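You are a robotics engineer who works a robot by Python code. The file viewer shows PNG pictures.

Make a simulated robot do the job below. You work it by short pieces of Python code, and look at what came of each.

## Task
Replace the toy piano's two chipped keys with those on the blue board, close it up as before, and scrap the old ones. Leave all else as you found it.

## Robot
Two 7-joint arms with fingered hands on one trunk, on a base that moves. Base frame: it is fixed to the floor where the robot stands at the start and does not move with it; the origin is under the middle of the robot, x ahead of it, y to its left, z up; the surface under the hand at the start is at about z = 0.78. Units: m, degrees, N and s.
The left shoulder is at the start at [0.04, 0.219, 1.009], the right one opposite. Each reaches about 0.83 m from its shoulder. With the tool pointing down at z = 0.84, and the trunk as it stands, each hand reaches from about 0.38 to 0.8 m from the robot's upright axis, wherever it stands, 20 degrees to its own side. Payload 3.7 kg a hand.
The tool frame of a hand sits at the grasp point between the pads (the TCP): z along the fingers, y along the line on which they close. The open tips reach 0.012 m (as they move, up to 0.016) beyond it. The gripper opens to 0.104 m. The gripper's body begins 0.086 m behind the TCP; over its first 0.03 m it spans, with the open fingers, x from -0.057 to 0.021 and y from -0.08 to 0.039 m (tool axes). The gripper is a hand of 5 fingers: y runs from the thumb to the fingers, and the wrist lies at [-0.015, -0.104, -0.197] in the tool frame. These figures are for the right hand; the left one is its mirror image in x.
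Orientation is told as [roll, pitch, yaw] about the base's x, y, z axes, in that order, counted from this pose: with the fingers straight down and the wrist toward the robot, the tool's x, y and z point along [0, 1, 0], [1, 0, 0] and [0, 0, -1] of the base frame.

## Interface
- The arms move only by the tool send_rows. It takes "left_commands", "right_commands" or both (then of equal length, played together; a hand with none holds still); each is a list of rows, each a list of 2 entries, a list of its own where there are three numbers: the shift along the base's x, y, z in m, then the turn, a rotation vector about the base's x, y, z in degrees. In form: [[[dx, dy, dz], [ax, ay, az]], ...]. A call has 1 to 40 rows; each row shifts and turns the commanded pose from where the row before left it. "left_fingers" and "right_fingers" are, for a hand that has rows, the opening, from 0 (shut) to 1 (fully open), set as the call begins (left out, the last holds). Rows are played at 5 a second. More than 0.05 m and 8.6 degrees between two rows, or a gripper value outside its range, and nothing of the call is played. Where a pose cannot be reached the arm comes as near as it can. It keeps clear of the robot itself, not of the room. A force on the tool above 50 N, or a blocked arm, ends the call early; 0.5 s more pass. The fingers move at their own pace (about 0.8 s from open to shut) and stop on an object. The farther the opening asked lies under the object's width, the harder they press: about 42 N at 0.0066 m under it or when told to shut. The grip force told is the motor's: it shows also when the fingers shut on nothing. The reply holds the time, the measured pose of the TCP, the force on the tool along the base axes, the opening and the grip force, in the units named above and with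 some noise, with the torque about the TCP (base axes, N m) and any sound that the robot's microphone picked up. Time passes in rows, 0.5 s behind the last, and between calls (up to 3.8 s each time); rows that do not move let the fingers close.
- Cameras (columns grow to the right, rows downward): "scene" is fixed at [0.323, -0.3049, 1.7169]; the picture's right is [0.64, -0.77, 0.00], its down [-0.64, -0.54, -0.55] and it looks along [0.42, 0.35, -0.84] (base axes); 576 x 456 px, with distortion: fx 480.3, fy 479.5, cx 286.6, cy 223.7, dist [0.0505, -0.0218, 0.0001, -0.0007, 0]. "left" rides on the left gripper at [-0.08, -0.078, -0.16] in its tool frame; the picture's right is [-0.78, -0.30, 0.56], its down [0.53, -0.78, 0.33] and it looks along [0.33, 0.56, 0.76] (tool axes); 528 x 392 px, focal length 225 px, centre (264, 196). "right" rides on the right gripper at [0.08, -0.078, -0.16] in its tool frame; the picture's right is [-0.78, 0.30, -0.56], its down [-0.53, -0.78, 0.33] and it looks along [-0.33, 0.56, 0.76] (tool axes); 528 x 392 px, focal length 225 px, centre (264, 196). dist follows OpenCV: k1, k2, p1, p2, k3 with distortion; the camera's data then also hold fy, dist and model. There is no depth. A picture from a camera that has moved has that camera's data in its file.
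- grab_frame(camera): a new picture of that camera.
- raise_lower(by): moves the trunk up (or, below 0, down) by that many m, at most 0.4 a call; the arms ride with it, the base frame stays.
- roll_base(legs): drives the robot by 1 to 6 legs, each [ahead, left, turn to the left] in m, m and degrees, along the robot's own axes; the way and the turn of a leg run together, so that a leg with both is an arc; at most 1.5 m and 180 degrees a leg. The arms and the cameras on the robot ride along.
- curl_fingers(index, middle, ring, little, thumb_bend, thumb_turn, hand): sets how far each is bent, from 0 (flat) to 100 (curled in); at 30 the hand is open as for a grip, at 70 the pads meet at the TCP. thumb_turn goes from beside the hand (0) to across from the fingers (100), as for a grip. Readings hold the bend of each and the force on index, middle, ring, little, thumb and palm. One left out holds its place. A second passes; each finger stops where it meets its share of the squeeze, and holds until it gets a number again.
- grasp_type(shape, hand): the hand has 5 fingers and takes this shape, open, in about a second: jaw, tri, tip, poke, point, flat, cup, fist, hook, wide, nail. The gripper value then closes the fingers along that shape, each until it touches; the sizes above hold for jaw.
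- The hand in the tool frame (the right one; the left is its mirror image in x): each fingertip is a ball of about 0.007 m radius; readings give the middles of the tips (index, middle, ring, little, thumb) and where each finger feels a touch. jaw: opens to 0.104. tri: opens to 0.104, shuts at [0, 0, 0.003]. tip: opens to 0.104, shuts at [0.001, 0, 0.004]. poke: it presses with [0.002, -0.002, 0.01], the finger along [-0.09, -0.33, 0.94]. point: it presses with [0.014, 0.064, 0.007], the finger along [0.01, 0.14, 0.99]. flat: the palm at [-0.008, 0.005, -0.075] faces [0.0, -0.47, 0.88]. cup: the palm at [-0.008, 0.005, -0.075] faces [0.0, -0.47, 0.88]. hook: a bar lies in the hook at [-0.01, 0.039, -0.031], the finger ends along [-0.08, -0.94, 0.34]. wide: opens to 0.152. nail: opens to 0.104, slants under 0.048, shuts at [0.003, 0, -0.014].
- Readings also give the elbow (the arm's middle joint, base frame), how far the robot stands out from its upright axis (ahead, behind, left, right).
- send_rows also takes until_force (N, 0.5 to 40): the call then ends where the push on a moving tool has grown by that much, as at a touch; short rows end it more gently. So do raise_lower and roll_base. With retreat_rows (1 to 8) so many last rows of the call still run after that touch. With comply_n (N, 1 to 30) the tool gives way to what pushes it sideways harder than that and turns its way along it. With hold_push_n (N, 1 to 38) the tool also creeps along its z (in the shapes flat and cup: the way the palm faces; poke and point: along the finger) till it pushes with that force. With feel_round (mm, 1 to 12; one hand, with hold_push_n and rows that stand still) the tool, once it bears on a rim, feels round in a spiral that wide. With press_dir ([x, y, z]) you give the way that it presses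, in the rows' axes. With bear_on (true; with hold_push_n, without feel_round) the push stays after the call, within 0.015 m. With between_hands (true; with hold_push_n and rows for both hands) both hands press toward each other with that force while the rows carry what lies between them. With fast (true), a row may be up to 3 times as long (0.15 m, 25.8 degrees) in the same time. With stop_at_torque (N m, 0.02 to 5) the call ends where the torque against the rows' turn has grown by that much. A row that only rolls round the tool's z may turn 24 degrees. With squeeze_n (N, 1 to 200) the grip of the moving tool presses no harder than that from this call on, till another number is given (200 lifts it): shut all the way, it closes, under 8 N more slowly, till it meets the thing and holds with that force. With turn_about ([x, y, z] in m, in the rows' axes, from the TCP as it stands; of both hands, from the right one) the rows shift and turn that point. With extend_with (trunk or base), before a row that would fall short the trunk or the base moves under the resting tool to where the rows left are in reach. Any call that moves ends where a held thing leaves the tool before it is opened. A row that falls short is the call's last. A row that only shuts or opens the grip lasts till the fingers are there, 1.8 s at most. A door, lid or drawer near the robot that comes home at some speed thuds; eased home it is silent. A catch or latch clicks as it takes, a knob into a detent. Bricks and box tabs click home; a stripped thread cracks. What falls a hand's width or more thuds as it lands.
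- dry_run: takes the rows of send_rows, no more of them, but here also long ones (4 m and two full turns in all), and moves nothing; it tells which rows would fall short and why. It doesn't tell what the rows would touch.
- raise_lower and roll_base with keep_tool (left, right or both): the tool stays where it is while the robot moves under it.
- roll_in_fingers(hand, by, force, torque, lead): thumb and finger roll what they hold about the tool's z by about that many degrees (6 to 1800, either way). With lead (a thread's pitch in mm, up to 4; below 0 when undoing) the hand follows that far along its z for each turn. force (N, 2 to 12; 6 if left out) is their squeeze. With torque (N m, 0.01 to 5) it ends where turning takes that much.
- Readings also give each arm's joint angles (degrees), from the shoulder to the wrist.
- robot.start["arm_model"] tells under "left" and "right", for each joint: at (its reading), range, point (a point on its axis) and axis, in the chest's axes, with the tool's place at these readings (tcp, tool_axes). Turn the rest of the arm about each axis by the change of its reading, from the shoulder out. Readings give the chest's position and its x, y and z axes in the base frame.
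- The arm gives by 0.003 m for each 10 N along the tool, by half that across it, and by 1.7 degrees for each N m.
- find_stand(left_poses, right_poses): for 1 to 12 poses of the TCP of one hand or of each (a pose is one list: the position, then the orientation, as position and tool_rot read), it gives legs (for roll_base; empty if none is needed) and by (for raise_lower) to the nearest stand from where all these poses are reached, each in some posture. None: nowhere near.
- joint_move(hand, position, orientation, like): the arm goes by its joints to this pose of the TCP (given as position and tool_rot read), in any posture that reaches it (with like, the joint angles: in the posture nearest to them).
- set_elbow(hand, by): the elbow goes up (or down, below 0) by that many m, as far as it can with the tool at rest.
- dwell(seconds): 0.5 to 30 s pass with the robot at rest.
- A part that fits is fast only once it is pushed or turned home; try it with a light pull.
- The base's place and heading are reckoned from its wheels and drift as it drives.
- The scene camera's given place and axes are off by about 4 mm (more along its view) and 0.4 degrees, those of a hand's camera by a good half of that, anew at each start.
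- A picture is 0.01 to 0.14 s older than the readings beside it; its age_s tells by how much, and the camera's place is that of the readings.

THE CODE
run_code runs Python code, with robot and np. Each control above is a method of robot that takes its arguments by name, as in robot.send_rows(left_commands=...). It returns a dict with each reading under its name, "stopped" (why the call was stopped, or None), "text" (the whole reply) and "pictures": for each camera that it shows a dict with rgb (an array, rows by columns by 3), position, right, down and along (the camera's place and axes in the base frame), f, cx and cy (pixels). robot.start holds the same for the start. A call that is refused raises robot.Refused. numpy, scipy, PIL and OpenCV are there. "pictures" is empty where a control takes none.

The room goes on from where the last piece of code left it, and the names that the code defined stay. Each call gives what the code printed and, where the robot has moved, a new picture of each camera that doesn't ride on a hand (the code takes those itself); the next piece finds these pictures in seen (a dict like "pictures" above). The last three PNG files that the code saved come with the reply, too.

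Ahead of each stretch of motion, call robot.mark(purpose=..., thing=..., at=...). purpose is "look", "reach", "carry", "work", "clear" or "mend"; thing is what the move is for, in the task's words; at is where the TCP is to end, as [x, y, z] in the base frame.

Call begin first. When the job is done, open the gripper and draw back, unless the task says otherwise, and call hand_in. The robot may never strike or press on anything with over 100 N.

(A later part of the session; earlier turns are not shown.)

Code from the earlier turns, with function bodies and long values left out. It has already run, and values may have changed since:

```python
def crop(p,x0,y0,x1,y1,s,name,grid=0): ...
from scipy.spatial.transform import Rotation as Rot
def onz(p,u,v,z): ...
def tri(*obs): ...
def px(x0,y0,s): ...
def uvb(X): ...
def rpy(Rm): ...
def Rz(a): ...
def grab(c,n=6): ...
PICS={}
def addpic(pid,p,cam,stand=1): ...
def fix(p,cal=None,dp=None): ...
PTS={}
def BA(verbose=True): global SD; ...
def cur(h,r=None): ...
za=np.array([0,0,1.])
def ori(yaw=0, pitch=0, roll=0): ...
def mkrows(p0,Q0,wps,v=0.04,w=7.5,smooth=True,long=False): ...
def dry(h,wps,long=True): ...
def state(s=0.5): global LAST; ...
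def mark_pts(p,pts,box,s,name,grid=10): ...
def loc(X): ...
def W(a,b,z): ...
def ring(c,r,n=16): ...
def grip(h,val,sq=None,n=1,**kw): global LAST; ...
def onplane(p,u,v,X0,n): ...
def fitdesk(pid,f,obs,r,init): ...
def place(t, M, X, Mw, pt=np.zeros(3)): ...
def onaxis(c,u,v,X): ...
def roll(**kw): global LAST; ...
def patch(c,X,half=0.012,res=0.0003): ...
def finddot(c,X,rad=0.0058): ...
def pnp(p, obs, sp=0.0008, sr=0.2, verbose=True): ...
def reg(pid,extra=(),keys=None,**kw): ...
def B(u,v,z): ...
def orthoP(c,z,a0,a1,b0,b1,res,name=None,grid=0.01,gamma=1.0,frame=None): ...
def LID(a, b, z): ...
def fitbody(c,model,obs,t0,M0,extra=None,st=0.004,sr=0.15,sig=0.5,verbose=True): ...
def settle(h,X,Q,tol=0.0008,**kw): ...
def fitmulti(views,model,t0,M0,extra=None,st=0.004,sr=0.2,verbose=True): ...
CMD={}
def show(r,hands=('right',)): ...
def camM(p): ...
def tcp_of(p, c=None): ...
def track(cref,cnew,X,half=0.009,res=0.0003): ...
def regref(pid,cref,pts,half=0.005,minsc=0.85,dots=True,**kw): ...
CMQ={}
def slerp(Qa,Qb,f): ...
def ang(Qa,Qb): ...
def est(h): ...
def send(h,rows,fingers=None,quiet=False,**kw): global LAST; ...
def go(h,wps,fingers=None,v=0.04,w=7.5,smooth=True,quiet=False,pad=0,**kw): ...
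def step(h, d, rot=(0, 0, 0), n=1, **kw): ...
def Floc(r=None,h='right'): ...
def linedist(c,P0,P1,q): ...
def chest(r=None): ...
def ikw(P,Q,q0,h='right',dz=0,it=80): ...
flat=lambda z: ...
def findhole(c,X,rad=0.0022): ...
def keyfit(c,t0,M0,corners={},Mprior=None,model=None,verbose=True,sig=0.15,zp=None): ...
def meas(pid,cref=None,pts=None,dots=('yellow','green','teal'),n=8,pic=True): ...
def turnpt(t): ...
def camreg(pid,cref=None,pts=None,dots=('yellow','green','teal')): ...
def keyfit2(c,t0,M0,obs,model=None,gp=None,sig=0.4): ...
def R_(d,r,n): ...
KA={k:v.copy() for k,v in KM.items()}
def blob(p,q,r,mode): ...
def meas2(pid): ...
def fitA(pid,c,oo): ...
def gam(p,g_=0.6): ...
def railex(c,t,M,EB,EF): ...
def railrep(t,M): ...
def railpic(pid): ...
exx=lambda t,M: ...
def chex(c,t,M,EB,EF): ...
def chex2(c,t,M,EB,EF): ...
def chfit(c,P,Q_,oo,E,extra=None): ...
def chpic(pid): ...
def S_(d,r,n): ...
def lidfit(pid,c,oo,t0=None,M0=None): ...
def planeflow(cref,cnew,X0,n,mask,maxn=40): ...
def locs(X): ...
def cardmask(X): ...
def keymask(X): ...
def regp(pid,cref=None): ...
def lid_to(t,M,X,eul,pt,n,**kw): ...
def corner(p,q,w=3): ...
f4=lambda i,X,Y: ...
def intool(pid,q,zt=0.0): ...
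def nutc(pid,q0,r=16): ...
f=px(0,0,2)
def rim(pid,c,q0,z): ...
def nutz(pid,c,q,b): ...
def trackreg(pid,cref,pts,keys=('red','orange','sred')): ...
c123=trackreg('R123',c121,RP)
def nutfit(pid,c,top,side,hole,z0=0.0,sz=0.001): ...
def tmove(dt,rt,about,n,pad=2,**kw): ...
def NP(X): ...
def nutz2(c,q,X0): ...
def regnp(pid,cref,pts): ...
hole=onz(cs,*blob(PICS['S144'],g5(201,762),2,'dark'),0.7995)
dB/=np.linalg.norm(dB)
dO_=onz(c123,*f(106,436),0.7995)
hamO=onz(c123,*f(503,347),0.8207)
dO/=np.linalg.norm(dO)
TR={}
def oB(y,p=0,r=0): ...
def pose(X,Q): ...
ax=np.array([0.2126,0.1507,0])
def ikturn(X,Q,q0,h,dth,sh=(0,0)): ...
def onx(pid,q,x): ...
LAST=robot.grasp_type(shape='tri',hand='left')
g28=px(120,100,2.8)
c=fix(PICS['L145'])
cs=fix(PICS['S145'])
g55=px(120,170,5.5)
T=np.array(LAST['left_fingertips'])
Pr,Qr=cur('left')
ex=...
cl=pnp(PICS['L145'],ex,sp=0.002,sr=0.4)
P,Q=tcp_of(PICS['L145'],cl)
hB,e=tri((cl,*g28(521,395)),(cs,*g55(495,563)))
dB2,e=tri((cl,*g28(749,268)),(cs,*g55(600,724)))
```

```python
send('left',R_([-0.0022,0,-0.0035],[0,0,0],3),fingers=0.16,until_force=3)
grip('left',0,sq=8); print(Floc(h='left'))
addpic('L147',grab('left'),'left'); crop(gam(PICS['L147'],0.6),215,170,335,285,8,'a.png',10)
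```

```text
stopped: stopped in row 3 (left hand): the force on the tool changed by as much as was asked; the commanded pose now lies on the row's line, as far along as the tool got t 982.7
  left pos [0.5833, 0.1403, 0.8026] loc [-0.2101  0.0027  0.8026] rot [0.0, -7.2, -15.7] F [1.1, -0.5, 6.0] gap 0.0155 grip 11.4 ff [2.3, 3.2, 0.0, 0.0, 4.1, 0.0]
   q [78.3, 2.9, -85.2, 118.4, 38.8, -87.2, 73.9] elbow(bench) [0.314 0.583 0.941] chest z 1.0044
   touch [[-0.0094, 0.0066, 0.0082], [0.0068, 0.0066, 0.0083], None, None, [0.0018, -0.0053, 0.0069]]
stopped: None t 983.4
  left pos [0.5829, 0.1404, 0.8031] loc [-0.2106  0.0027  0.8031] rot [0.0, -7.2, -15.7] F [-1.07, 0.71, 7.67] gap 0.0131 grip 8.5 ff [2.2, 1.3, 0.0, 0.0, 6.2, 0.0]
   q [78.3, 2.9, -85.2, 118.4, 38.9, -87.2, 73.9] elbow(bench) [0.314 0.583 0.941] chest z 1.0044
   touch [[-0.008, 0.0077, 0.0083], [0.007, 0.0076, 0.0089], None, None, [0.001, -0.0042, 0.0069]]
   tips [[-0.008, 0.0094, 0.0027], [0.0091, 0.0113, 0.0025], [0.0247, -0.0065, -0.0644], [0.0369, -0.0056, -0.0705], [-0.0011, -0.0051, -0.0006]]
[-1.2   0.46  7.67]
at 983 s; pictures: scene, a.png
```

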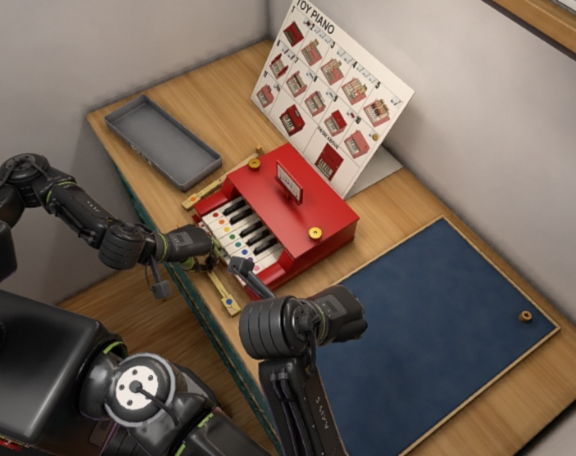

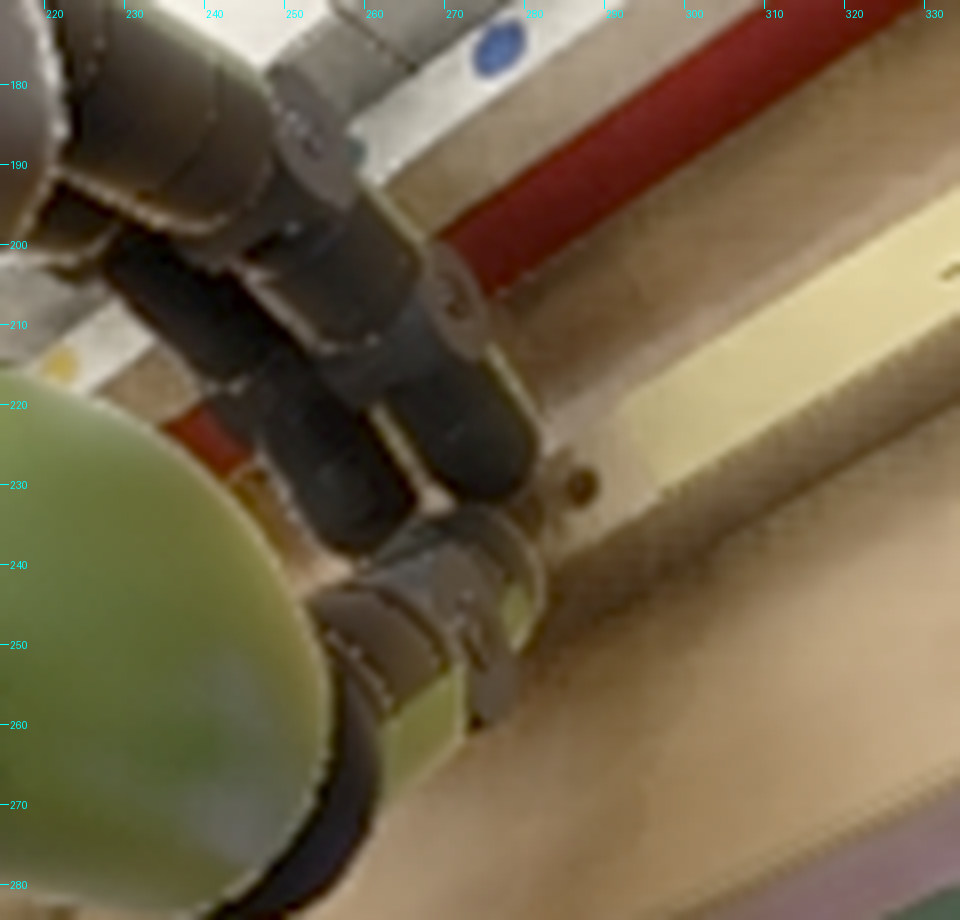

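```python
robot.mark(purpose='mend',thing='old blue key',at=[float(x) for x in W(-0.2135,0.003,0.796)])
grip('left',0.21)
p,Q=cur('left'); L=loc(p); print(L,loc(est('left')[0]))
CMD['left']=p.copy()
send('left',R_([-0.2112-L[0],0,0.8-L[2]],[0,0,0],2)+R_([-0.003,0,-0.0045],[0,0,0],4)+[[[0,0,0],[0,0,0]]],until_force=3); print(Floc(h='left'),LAST['left_fingertips'])
addpic('L148',grab('left'),'left'); crop(gam(PICS['L148'],0.6),215,170,335,285,8,'a.png',10)
```

```text
stopped: None t 985.2
  left pos [0.5841, 0.1404, 0.8035] loc [-0.2094  0.0029  0.8035] rot [0.1, -7.2, -15.7] F [-0.37, -0.05, 0.43] gap 0.0208 grip 0.1 ff [0.1, 0.7, 0.0, 0.0, 0.1, 0.0]
   q [78.4, 2.9, -85.1, 118.5, 39.0, -87.3, 73.8] elbow(bench) [0.314 0.583 0.941] chest z 1.0038
   touch [None, [0.0084, 0.0412, -0.0055], None, None, None]
   tips [[-0.0094, 0.0179, 0.0037], [0.008, 0.017, 0.0036], [0.0254, -0.0064, -0.0562], [0.0356, -0.0081, -0.0618], [0.0001, -0.0199, 0.0031]]
[-0.2094  0.0029  0.8035] [-0.2109  0.0032  0.8026]
stopped: stopped in row 6 (left hand): the force on the tool changed by as much as was asked; the commanded pose now lies on the row's line, as far along as the tool got t 986.8
  left pos [0.5794, 0.1403, 0.7942] loc [-0.2139  0.0018  0.7942] rot [0.1, -7.3, -15.7] F [-1.5, 0.2, -0.3] gap 0.0214 grip 0.0 ff [0.0, 1.4, 0.0, 0.1, 0.0, 0.0]
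   q [77.3, 3.1, -86.1, 119.1, 37.5, -87.2, 74.4] elbow(bench) [0.31  0.583 0.94 ] chest z 1.0038
   touch [None, [0.0091, 0.0434, -0.014], None, None, None]
[-1.51 -0.14 -0.3 ] [[-0.0094, 0.0179, 0.0037], [0.0085, 0.0186, 0.0037], [0.0254, -0.0064, -0.0562], [0.0356, -0.0081, -0.0618], [0.0001, -0.0199, 0.0031]]
at 987 s; pictures: scene, a.png
```

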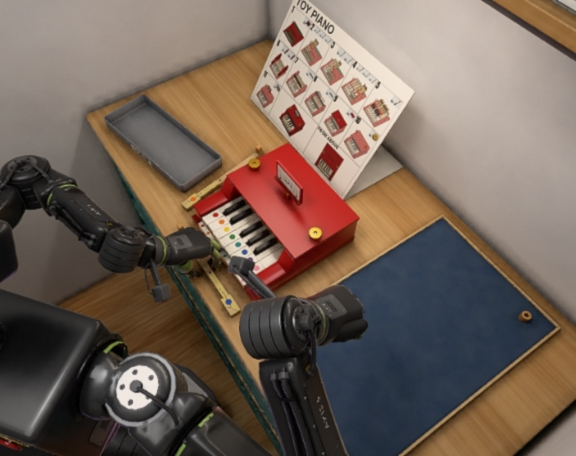

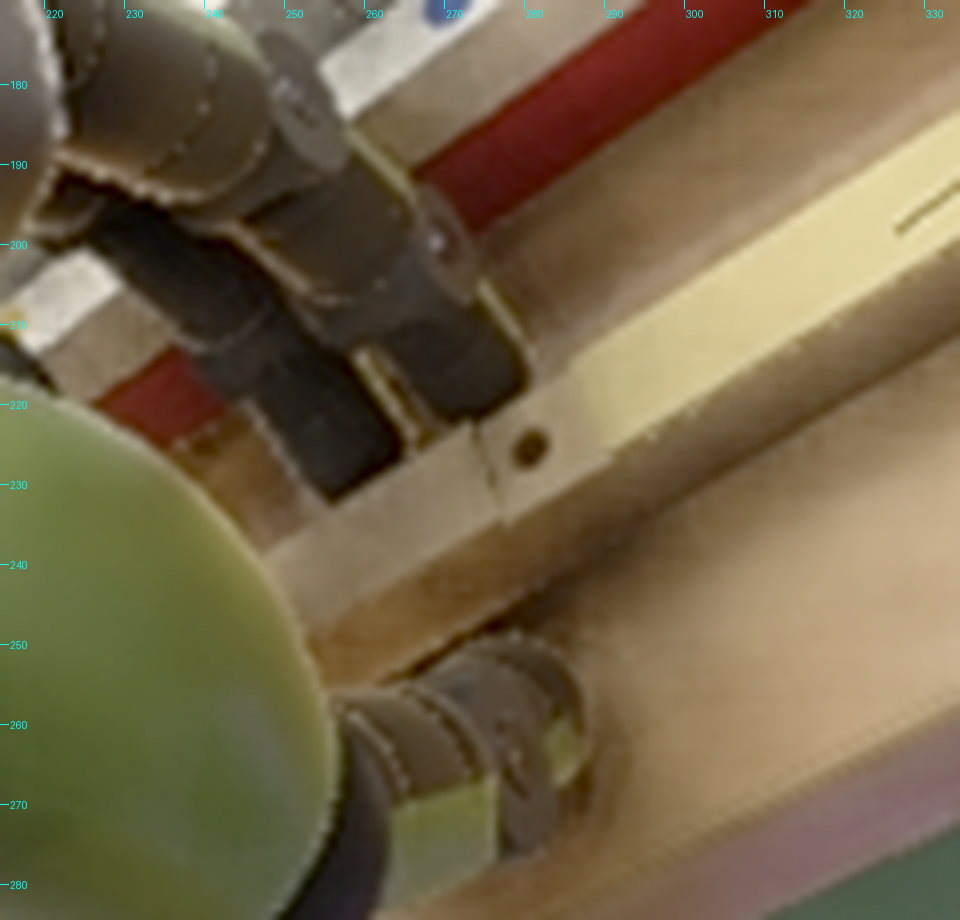

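```python
grip('left',0,sq=8); print(Floc(h='left'))
tch=LAST['left_touch']
if tch[0] and tch[1] and tch[4] and max(tch[0][2],tch[1][2])<0.0065:
    robot.mark(purpose='carry',thing='old blue key',at=[float(x) for x in B(0.6,0.66,0.80)])
    send('left',S_([-0.002,0,0.06],[0,0,0],6))
    addpic('L149',grab('left'),'left'); crop(gam(PICS['L149'],0.7),120,100,528,392,2.8,'a.png',10)
    addpic('S149',grab('scene'),'scene'); crop(PICS['S149'],120,170,300,340,5.5,'b.png',10)
```

```text
stopped: None t 987.9
  left pos [0.5805, 0.1403, 0.7943] loc [-0.2129  0.002   0.7943] rot [0.1, -7.2, -15.7] F [-0.78, -0.01, 0.41] gap 0.0085 grip 7.8 ff [3.8, 2.9, 0.0, 0.1, 6.8, 0.0]
   q [77.3, 3.1, -86.2, 118.9, 37.5, -87.1, 74.3] elbow(bench) [0.31  0.583 0.94 ] chest z 1.0038
   touch [[-0.009, 0.0051, 0.0039], [0.0081, 0.0056, 0.0027], None, None, [-0.0003, -0.0086, 0.0026]]
   tips [[-0.0088, 0.01, 0.0043], [0.009, 0.0093, 0.0041], [0.0245, -0.0069, -0.0565], [0.0364, -0.0079, -0.0633], [0.0002, -0.0144, 0.0028]]
[-0.76 -0.18  0.41]
stopped: None t 989.6
  left pos [0.5792, 0.143, 0.8539] loc [-0.2147  0.0044  0.8539] rot [0.1, -7.2, -15.7] F [-0.4, 0.5, -0.5] gap 0.0084 grip 8.0 ff [4.4, 3.3, 0.1, 0.1, 7.7, 0.1]
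   q [82.4, 1.9, -78.0, 119.5, 45.8, -92.2, 72.3] elbow(bench) [0.318 0.581 0.969] chest z 1.0038
   touch [[-0.0083, 0.0045, 0.0043], [0.0094, 0.0051, 0.0027], None, None, [0.0012, -0.008, 0.0031]]
at 990 s; pictures: scene, a.png, b.png
```

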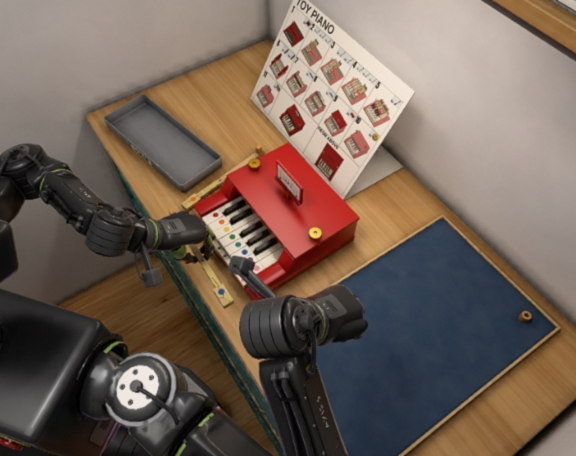

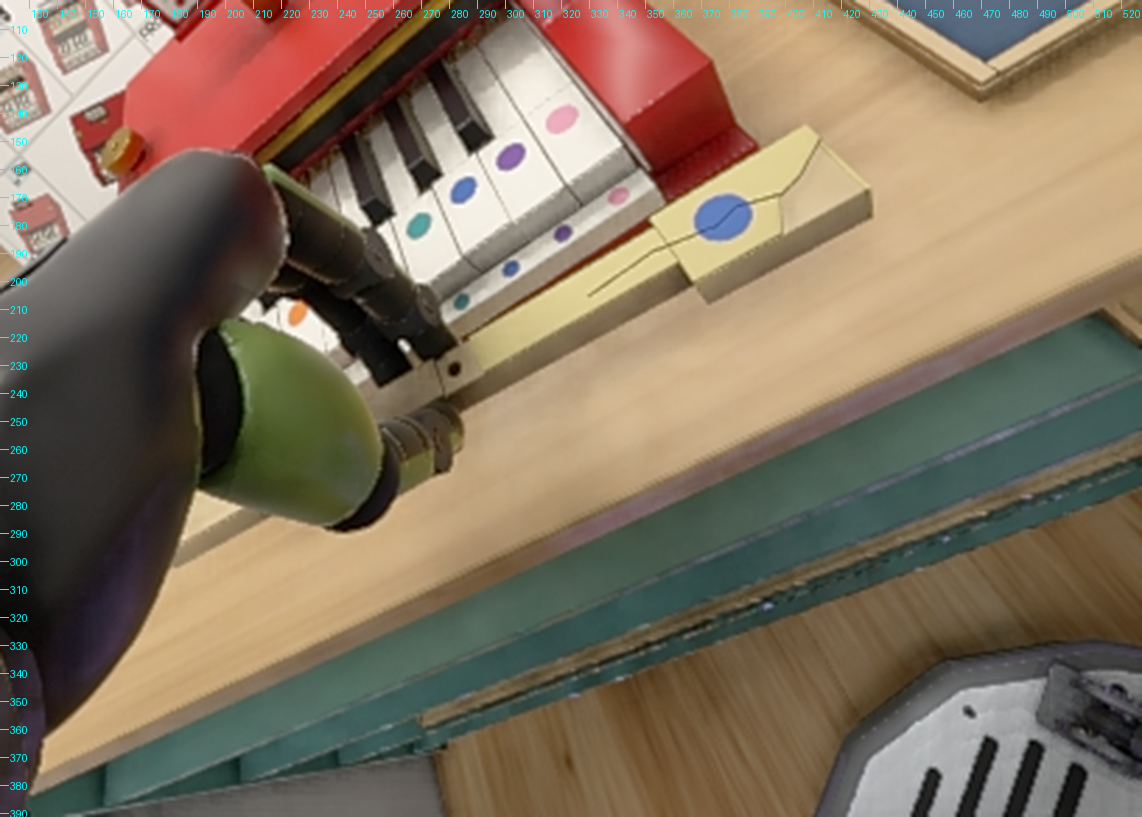

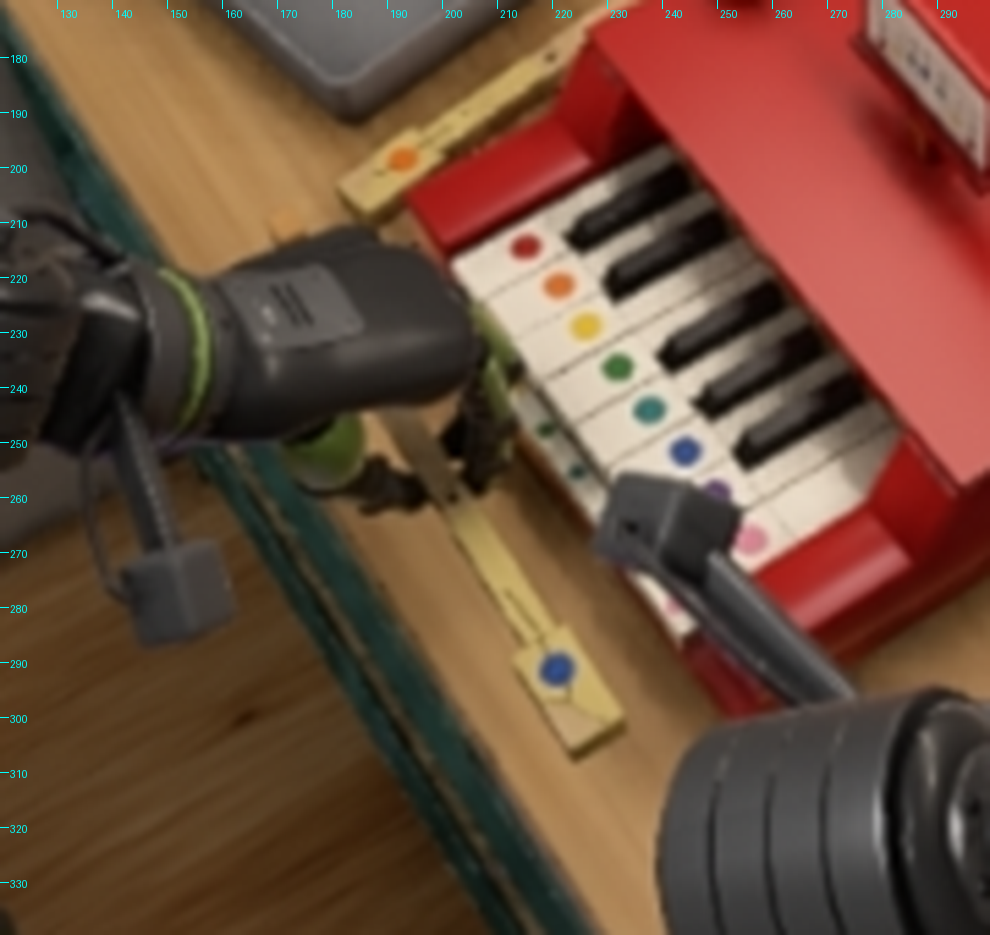

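```python
c=fix(PICS['L149']); cs=fix(PICS['S149']); P,Q=tcp_of(PICS['L149'])
ol={'hole':g28(455,369),'dot':g28(723,217),'hfl':g28(872,188),'hfr':g28(806,125),'hrl':g28(698,286),'hrr':g28(650,218)}
os_={'dot':g55(557,668),'ham':g55(287,222)}
M0=np.stack([dB,np.cross(za,dB),za],1); t0=P-0.013*dB
tb_,Mb_=fitmulti([(c,{k:np.array(v) for k,v in ol.items()},0.5),(cs,{k:np.array(v) for k,v in os_.items()},0.7)],KA,t0,M0,st=0.004,sr=0.1)
print(Rot.from_matrix(Rz(15)@Mb_).as_euler('xyz',degrees=True), Q.T@(tb_-P))
TC=np.mean(list(TR.values()),0); tl_=np.r_[np.cos(np.radians(101-15)),np.sin(np.radians(101-15)),0]; tw_=np.cross(tl_,za)
yawk=Rot.from_matrix(Rz(15)@Mb_).as_euler('xyz',degrees=True)[2]
QT=oB(-0.7+101-yawk,-4,0); XT=TC-0.019*tw_-0.005*tl_; XT[2]=0.797; print(uvb(XT))
p,Q=cur('left')
wps=[(B(0.53,0.36,0.875),slerp(Q,QT,0.15)),(XT-0.03*tl_+[0,0,0.075],QT),(XT+[0,0,0.045],QT,0.02)]
go('left',wps,v=0.035,pad=2)
addpic('L150',grab('left'),'left'); addpic('S150',grab('scene'),'scene')
mark_pts(gam(fix(PICS['L150']),0.7),list(TR.values()),(0,0,528,392),2.2,'a.png'); crop(PICS['S150'],60,50,260,230,5,'b.png',10)
```

```text
res/sig [-0.1 -0.8  0.4  2.3 -0.3 -0.3  0.8 -0.2 -1.9 -1.1  0.   0.2 -0.3  2.2 -1.2  2.1 -0.2  0.1  0.1  0.  -0.7 -0.2] 
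 origin [-0.2178 -0.0106  0.855 ] rot [-3.61 -1.09 86.6 ] sd [0.5 0.2 0.8] [0.8 1.7 0.4]
[-3.6072 -1.0916 88.8039] [-0.0128 -0.0007 -0.0004]
[0.599 0.659 0.797]
stopped: None t 993.5
  left pos [0.7509, 0.4801, 0.8422] loc [-0.122   0.3711  0.8422] rot [-0.1, -4.2, -3.4] F [0.09, -0.01, -0.44] gap 0.0084 grip 7.9 ff [4.5, 3.3, 0.0, 0.0, 7.7, 0.0]
   q [79.5, 30.6, -68.2, 81.6, 62.8, -66.4, 23.2] elbow(bench) [0.195 0.677 0.961] chest z 1.0047
   touch [[-0.0082, 0.0053, 0.004], [0.0082, 0.0048, 0.0027], None, None, [0.001, -0.0083, 0.0032]]
at 994 s; pictures: scene, a.png, b.png
```

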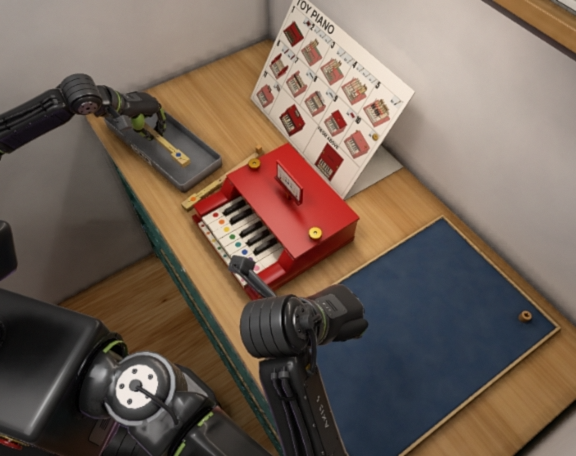

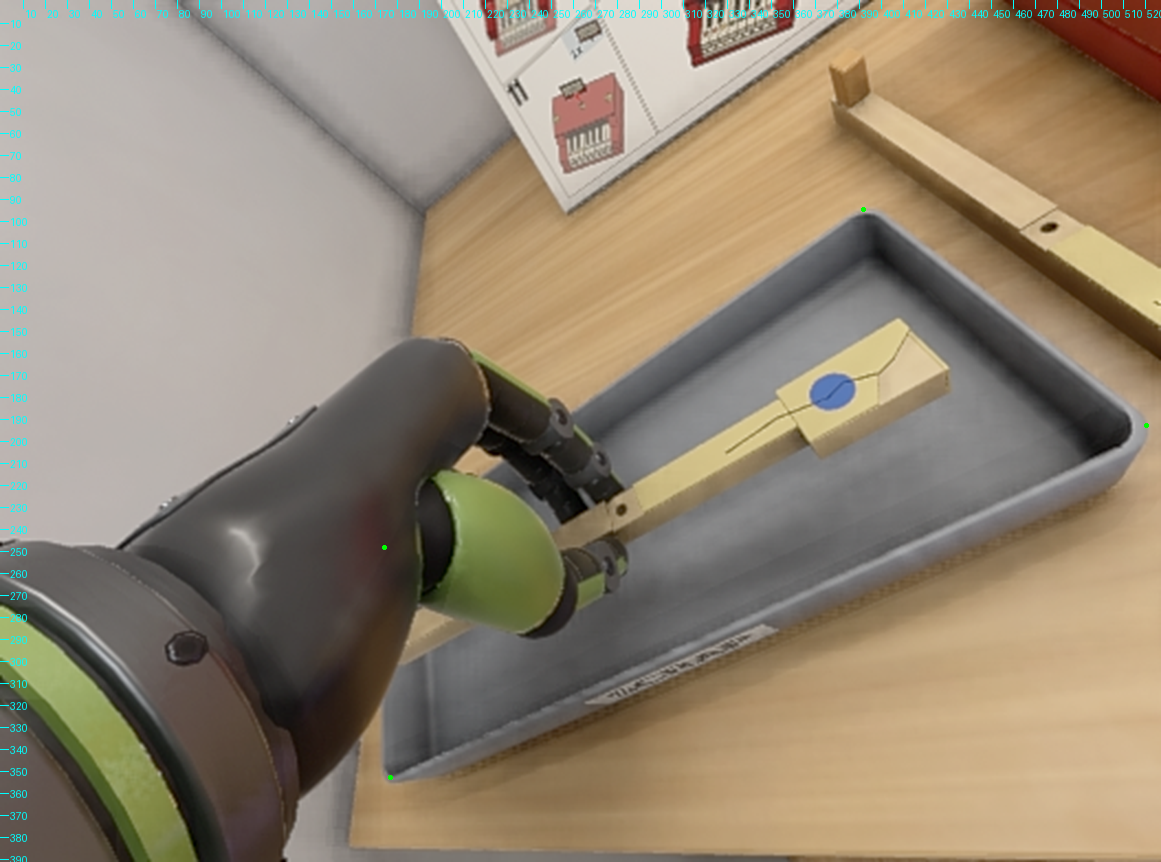

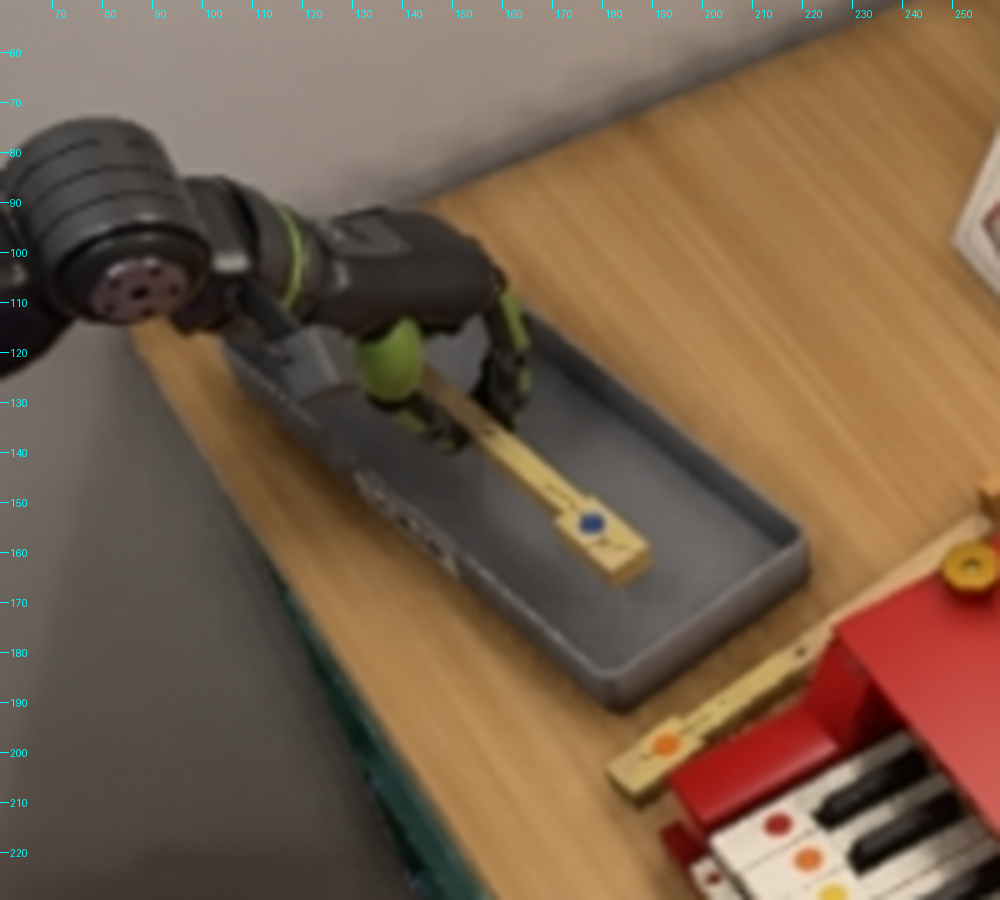

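```python
c=fix(PICS['L150']); g22=px(0,0,2.2); P,Q=tcp_of(PICS['L150'])
for nm,q in (('front',(1080,460)),('front',(700,628)),('back',(830,238)),('back',(620,385)),('end',(900,236)),('end',(1100,395))):
    X=onz(c,*g22(*q),0.814)-TC; print(nm,round(X@tw_,4),round(X@tl_,4))
print('tcp',(P-TC)@tw_,(P-TC)@tl_)
print('orange hole',uvb(tri((c,*g22(1049,227)),(c123,*f(305,396)),(fix(PICS['S150']),*px(60,50,5)(800,652)))[0]))
send('left',S_([0,0,-0.036],[0,0,0],5))
send('left',R_([0,0,-0.014],[0,0,0],7),until_force=2.0); print(Floc(h='left'))
addpic('L151',grab('left'),'left'); crop(gam(PICS['L151'],0.7),120,100,528,392,2.8,'a.png',10)
```

```text
front -0.0619 -0.1432
front -0.0604 -0.0212
back 0.0601 -0.1413
back 0.0598 -0.0292
end 0.0397 -0.1584
end -0.0485 -0.1586
tcp -0.01802675202011665 -0.007303206088201466
orange hole [0.673 0.477 0.796]
stopped: None t 994.9
  left pos [0.7488, 0.4817, 0.8059] loc [-0.1244  0.3722  0.8059] rot [-0.1, -4.3, -3.5] F [0.1, -0.5, 0.0] gap 0.0084 grip 7.8 ff [4.4, 3.3, 0.1, 0.0, 7.6, 0.0]
   q [76.3, 31.2, -70.2, 82.0, 60.6, -62.2, 24.2] elbow(bench) [0.193 0.681 0.947] chest z 1.0054
   touch [[-0.0082, 0.0044, 0.0045], [0.0087, 0.0051, 0.0039], None, None, [0.0007, -0.009, 0.0033]]
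stopped: stopped in row 7 (left hand): the force on the tool changed by as much as was asked; the commanded pose now lies on the row's line, as far along as the tool got t 996.7
  left pos [0.7488, 0.4802, 0.7984] loc [-0.1241  0.3708  0.7984] rot [0.1, -4.4, -3.4] F [0.1, -0.7, 0.5] gap 0.0075 grip 8.2 ff [4.3, 2.9, 0.1, 0.1, 7.2, 0.0]
   q [75.4, 31.3, -70.3, 82.0, 59.9, -61.6, 24.3] elbow(bench) [0.191 0.683 0.939] chest z 1.0053
   touch [[-0.0078, 0.0046, 0.0039], [0.009, 0.0052, 0.0044], None, None, [0.0006, -0.0079, 0.0029]]
[ 0.25 -0.66  0.5 ]
at 997 s; pictures: scene, a.png
```

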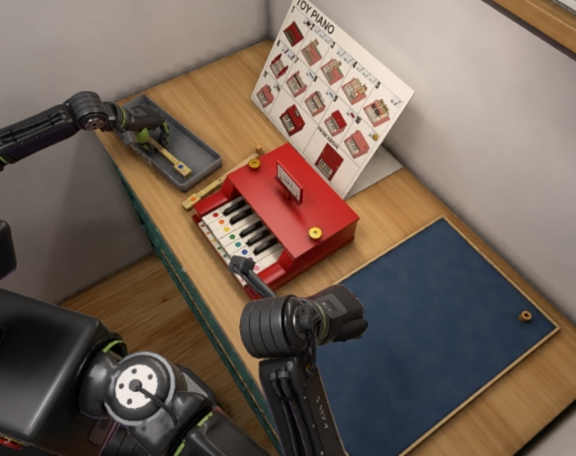

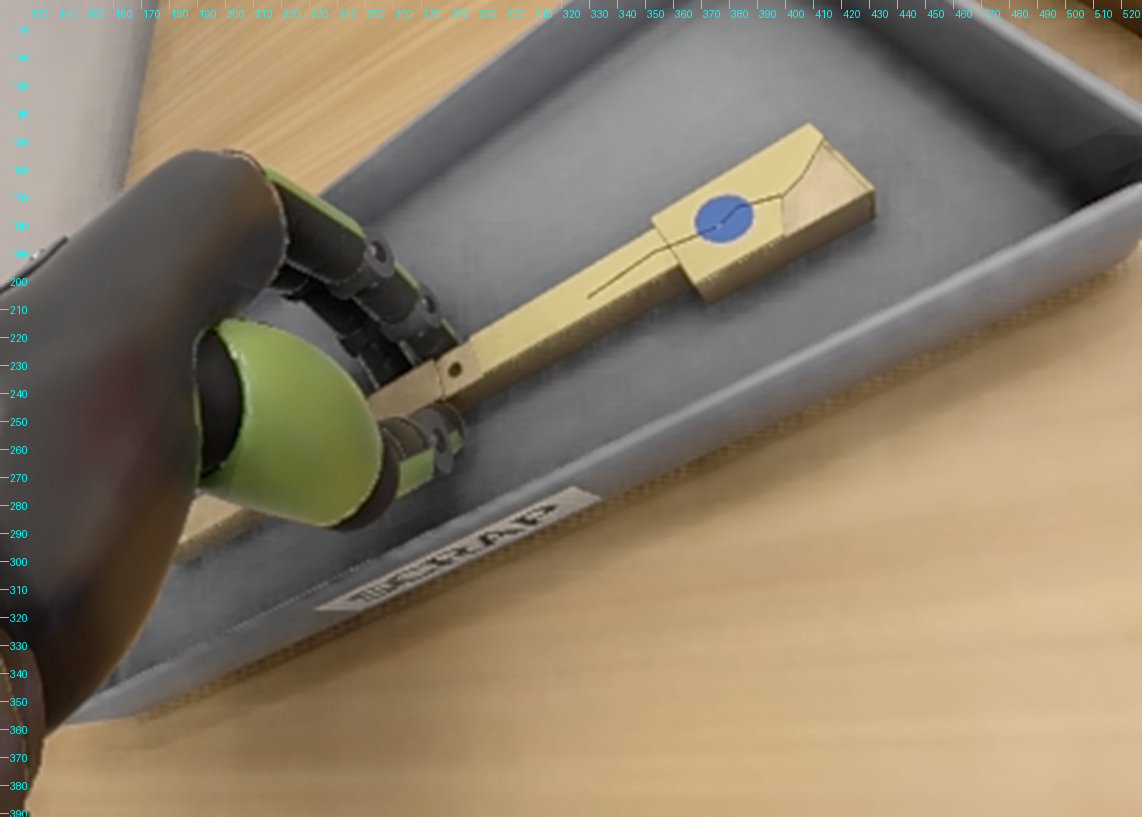

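```python
p,Q=cur('left')
robot.mark(purpose='clear',thing='old blue key',at=[float(x) for x in p+[0,0,0.12]])
grip('left',0.21)
go('left',[(p+[0,0,0.03],Q,0.015),(p+[0,0,0.12],Q)],v=0.035)
ql=np.array(LAST['left_joint angles']); cp0,CR0=chest()
vv=(B(0,1,0)-B(0,0,0))[:2]
hO=B(0.673,0.477,0.796)
for dth in (-24,-28):
    print('turn',dth)
    for nm,X,Q_ in (('or',hO+0.06*dO,oB(-80.5,-9,0)),('or5',hO+0.06*dO,oB(-80.5,-9,5)),('up',hO+0.06*dO+[0,0,0.1],oB(-80.5,-9,5)),('tray',TC+0.02*tw_+0.045*tl_-[0,0,0.015],oB(11,-9,5))):
        print('  ',nm,*ikturn(X,Q_,ql,'left',dth,0.06*vv))
    Z=Rz(dth); sh=np.r_[0.06*vv,0]; print('   right elbow',uvb(ax+sh+Z@(np.array(LAST['right_elbow'])-ax)),'hand',uvb(ax+sh+Z@(np.array(LAST['right_position'])-ax)),'left hand',uvb(ax+sh+Z@(np.array(LAST['left_position'])-ax)))
addpic('S152',grab('scene'),'scene'); crop(PICS['S152'],60,50,260,230,5,'b.png',10)
```

```text
stopped: None t 998.0
  left pos [0.7488, 0.4802, 0.7979] loc [-0.1241  0.3708  0.7979] rot [0.1, -4.4, -3.4] F [-0.13, 0.35, 0.4] gap 0.0239 grip 0.0 ff [0.0, 0.1, 0.0, 0.0, 0.5, 0.1]
   q [75.4, 31.3, -70.3, 82.0, 59.9, -61.6, 24.2] elbow(bench) [0.191 0.683 0.939] chest z 1.0053
   touch [None, None, None, None, [-0.0024, -0.023, 0.0107]]
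   tips [[-0.0091, 0.0174, 0.0044], [0.0087, 0.0181, 0.0038], [0.025, -0.0067, -0.0566], [0.0359, -0.0091, -0.0637], [0.0005, -0.0201, 0.0033]]
stopped: None t 999.6
  left pos [0.7484, 0.4789, 0.9181] loc [-0.1242  0.3694  0.9181] rot [0.1, -4.4, -3.4] F [1.0, -0.3, -0.3] gap 0.0207 grip 0.1 ff [0.0, 0.0, 0.0, 0.1, 0.1, 0.1]
   q [86.6, 28.8, -64.8, 79.1, 67.2, -74.0, 21.3] elbow(bench) [0.207 0.68  0.999] chest z 1.0053
turn -24
   or [ 77.  15. -54.  37. 101. -87. -76.] 0.0 27.9 [0.433 0.616 0.947]
   or5 [ 74.  19. -54.  48. 101. -82. -74.] 0.0 33.1 [0.418 0.637 0.933]
   up [ 85.  19. -56.  46. 105. -88. -68.] 0.0 27.2 [0.428 0.637 0.99 ]
   tray [ 65.  65. -65. 105.  49. -61.  40.] 0.0 39.0 [0.221 0.786 0.953]
   right elbow [ 0.226 -0.261  1.011] hand [ 0.473 -0.116  1.   ] left hand [0.747 0.501 0.918]
turn -28
   or [ 74.  23. -54.  46. 103. -85. -72.] 0.0 29.5 [0.434 0.637 0.936]
   or5 [ 71.  27. -54.  55. 101. -81. -71.] 0.0 34.4 [0.421 0.654 0.925]
   up [ 83.  27. -56.  54. 106. -87. -64.] 0.0 28.4 [0.432 0.655 0.982]
   tray [ 63.  72. -63. 108.  49. -60.  43.] 0.0 35.7 [0.222 0.791 0.963]
   right elbow [ 0.189 -0.264  1.011] hand [ 0.446 -0.137  1.   ] left hand [0.762 0.46  0.918]
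at 1000 s; pictures: scene, b.png
```

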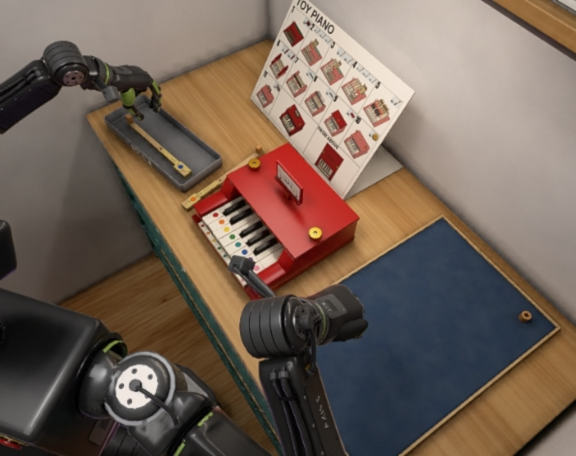

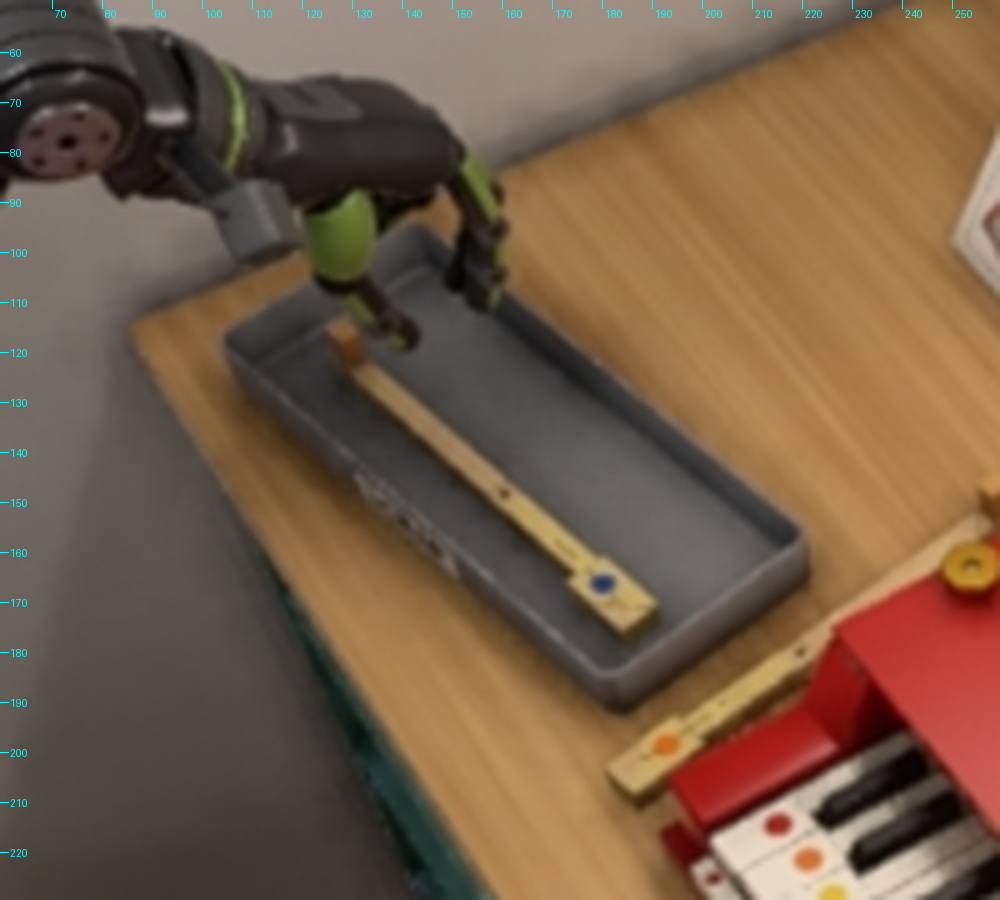

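```python
robot.mark(purpose='reach',thing='old orange key',at=[float(x) for x in hO+0.06*dO])
an=np.radians(90-37.6+1)
LAST=robot.roll_base(legs=[[0.04*np.cos(an),0.04*np.sin(an),-2.0],[0.0,0.0,-22.0]]); show(LAST,('left','right')); print(LAST['robot x, y, heading'],uvb(np.array(LAST['left_position'])))
CMD.clear(); CMQ.clear()
addpic('L153',grab('left'),'left'); addpic('S153',grab('scene'),'scene')
cs=fix(PICS['S153']); Pr,Qr=cur('left'); T=np.array(LAST['left_fingertips'])
mark_pts(gam(fix(PICS['L153']),0.7),list(TR.values())+[hO,hamO,NP(PTS['lidFL']),NP(PTS['lidBL']),NP(PTS['nutL']),NP(PTS['red']),NP(PTS['orange'])],(0,0,528,392),2.2,'a.png')
mark_pts(gam(cs,0.7),[Pr+Qr@t_ for t_ in T[[0,1,4]]],(150,70,320,220),6,'b.png')
```

```text
stopped: None t 1001.8
  left pos [0.8485, 0.2715, 0.9177] loc [0.0194 0.1893 0.9177] rot [0.0, -4.2, -27.4] F [0.9, -0.6, -0.5] gap 0.0207 grip 0.1 ff [0.0, 0.0, 0.0, 0.0, 0.1, 0.0]
   q [86.6, 28.8, -64.8, 79.1, 67.2, -74.0, 21.4] elbow(bench) [0.401 0.66  0.999] chest z 1.0057
  right pos [0.4237, -0.2537, 1.0] loc [-0.2785 -0.4169  1.    ] rot [-0.1, -0.1, -36.5] F [-0.2, -0.9, 0.1] gap 0.0318 grip 0.1 ff [0.0, 0.0, 0.1, 0.1, 0.1, 0.1]
   q [96.8, 111.1, -40.5, 136.2, 96.6, -110.8, 55.4] elbow(bench) [ 0.226 -0.282  1.007] chest z 1.0057
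[0.2234, 0.1873, -1.7] [0.749 0.482 0.918]
at 1002 s; pictures: scene, a.png, b.png
```

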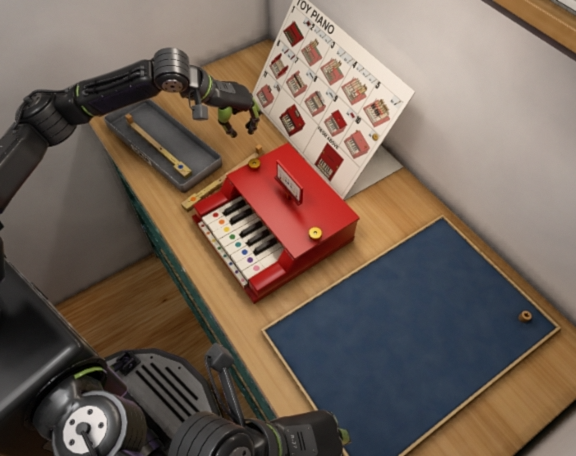

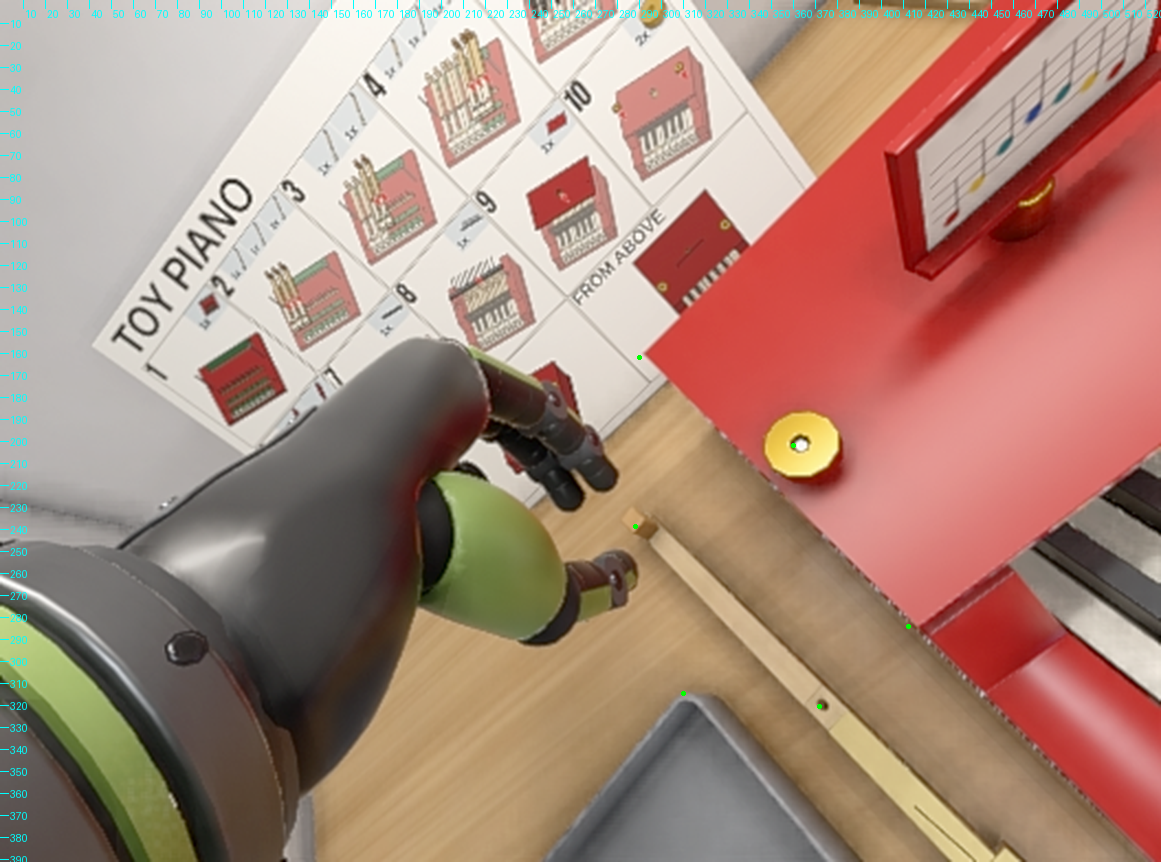

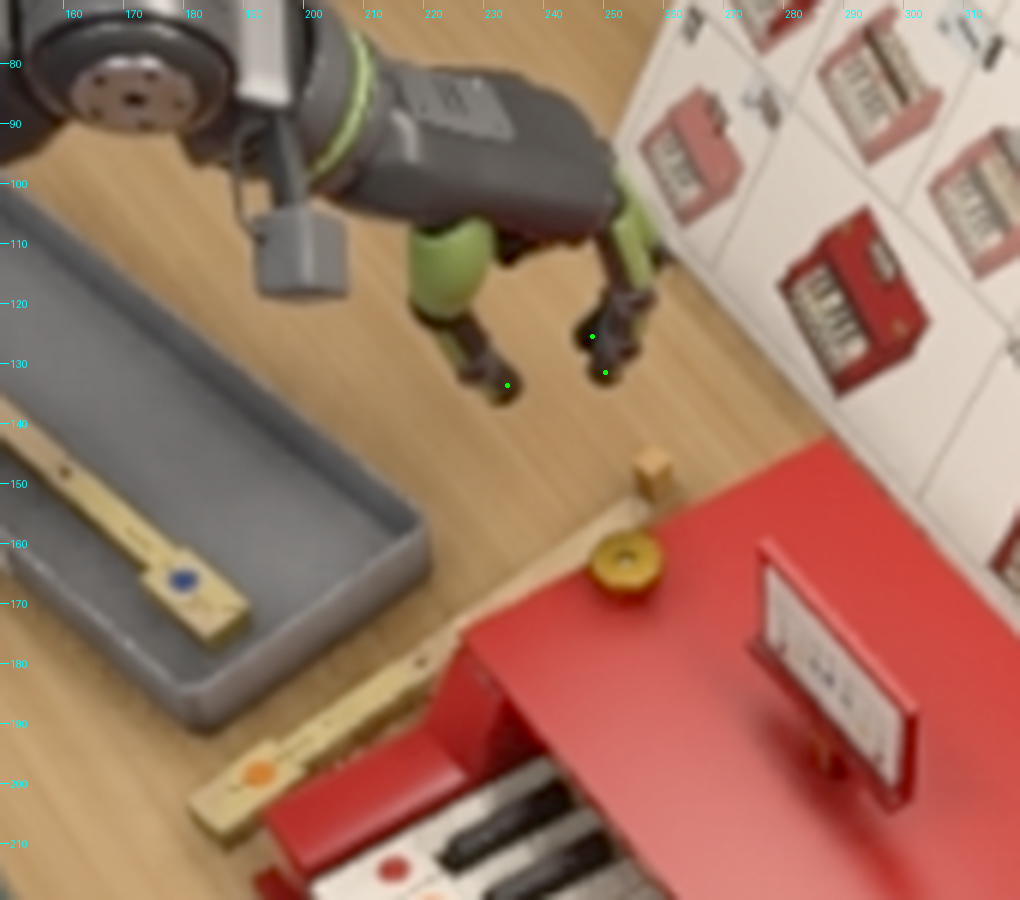

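```python
nO=np.cross(dO,za)  # toward the piano
QO=oB(-80.7,-7,3); XO=hO+0.06*dO-0.001*nO; XO[2]=0.795
wps=[(XO-0.004*nO+[0,0,0.10],QO),(XO-0.002*nO+[0,0,0.04],QO,0.02)]
dry('left',wps+[(XO,QO)])
go('left',wps,fingers=0.24,v=0.03,pad=2); print(LAST['left_fingertips'])
addpic('L154',grab('left'),'left'); addpic('S154',grab('scene'),'scene')
cs=fix(PICS['S154']); Pr,Qr=cur('left'); T=np.array(LAST['left_fingertips'])
mark_pts(gam(fix(PICS['L154']),0.7),list(TR.values())+[hO,XO,dO_,NP(PTS['lidFL']),NP(PTS['lidBL']),NP(PTS['nutL']),NP(PTS['red']),NP(PTS['orange'])],(0,0,528,392),2.2,'a.png')
mark_pts(gam(cs,0.7),[Pr+Qr@t_ for t_ in T[[0,1,4]]],(150,70,320,220),6,'b.png')
```

```text
every row is in reach
left fingertips at the last pose, as now bent (base frame): [[0.822, 0.264, 0.793], [0.84, 0.262, 0.794], [0.856, 0.293, 0.851], [0.867, 0.295, 0.857], [0.834, 0.3, 0.79]]
stopped: None t 1005.0
  left pos [0.8324, 0.2838, 0.834] loc [0.001  0.1978 0.834 ] rot [3.0, -6.9, -95.9] F [0.66, 0.0, -0.34] gap 0.0223 grip 0.2 ff [0.0, 0.0, 0.0, 0.1, 0.0, 0.0]
   q [79.8, 19.4, -55.4, 43.0, 101.9, -88.4, -73.6] elbow(bench) [0.424 0.619 0.962] chest z 1.0054
[[-0.0087, 0.0195, 0.0042], [0.0092, 0.0189, 0.0036], [0.0256, -0.0065, -0.0568], [0.0359, -0.0096, -0.0619], [0.0005, -0.0204, 0.0027]]
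at 1005 s; pictures: scene, a.png, b.png
```

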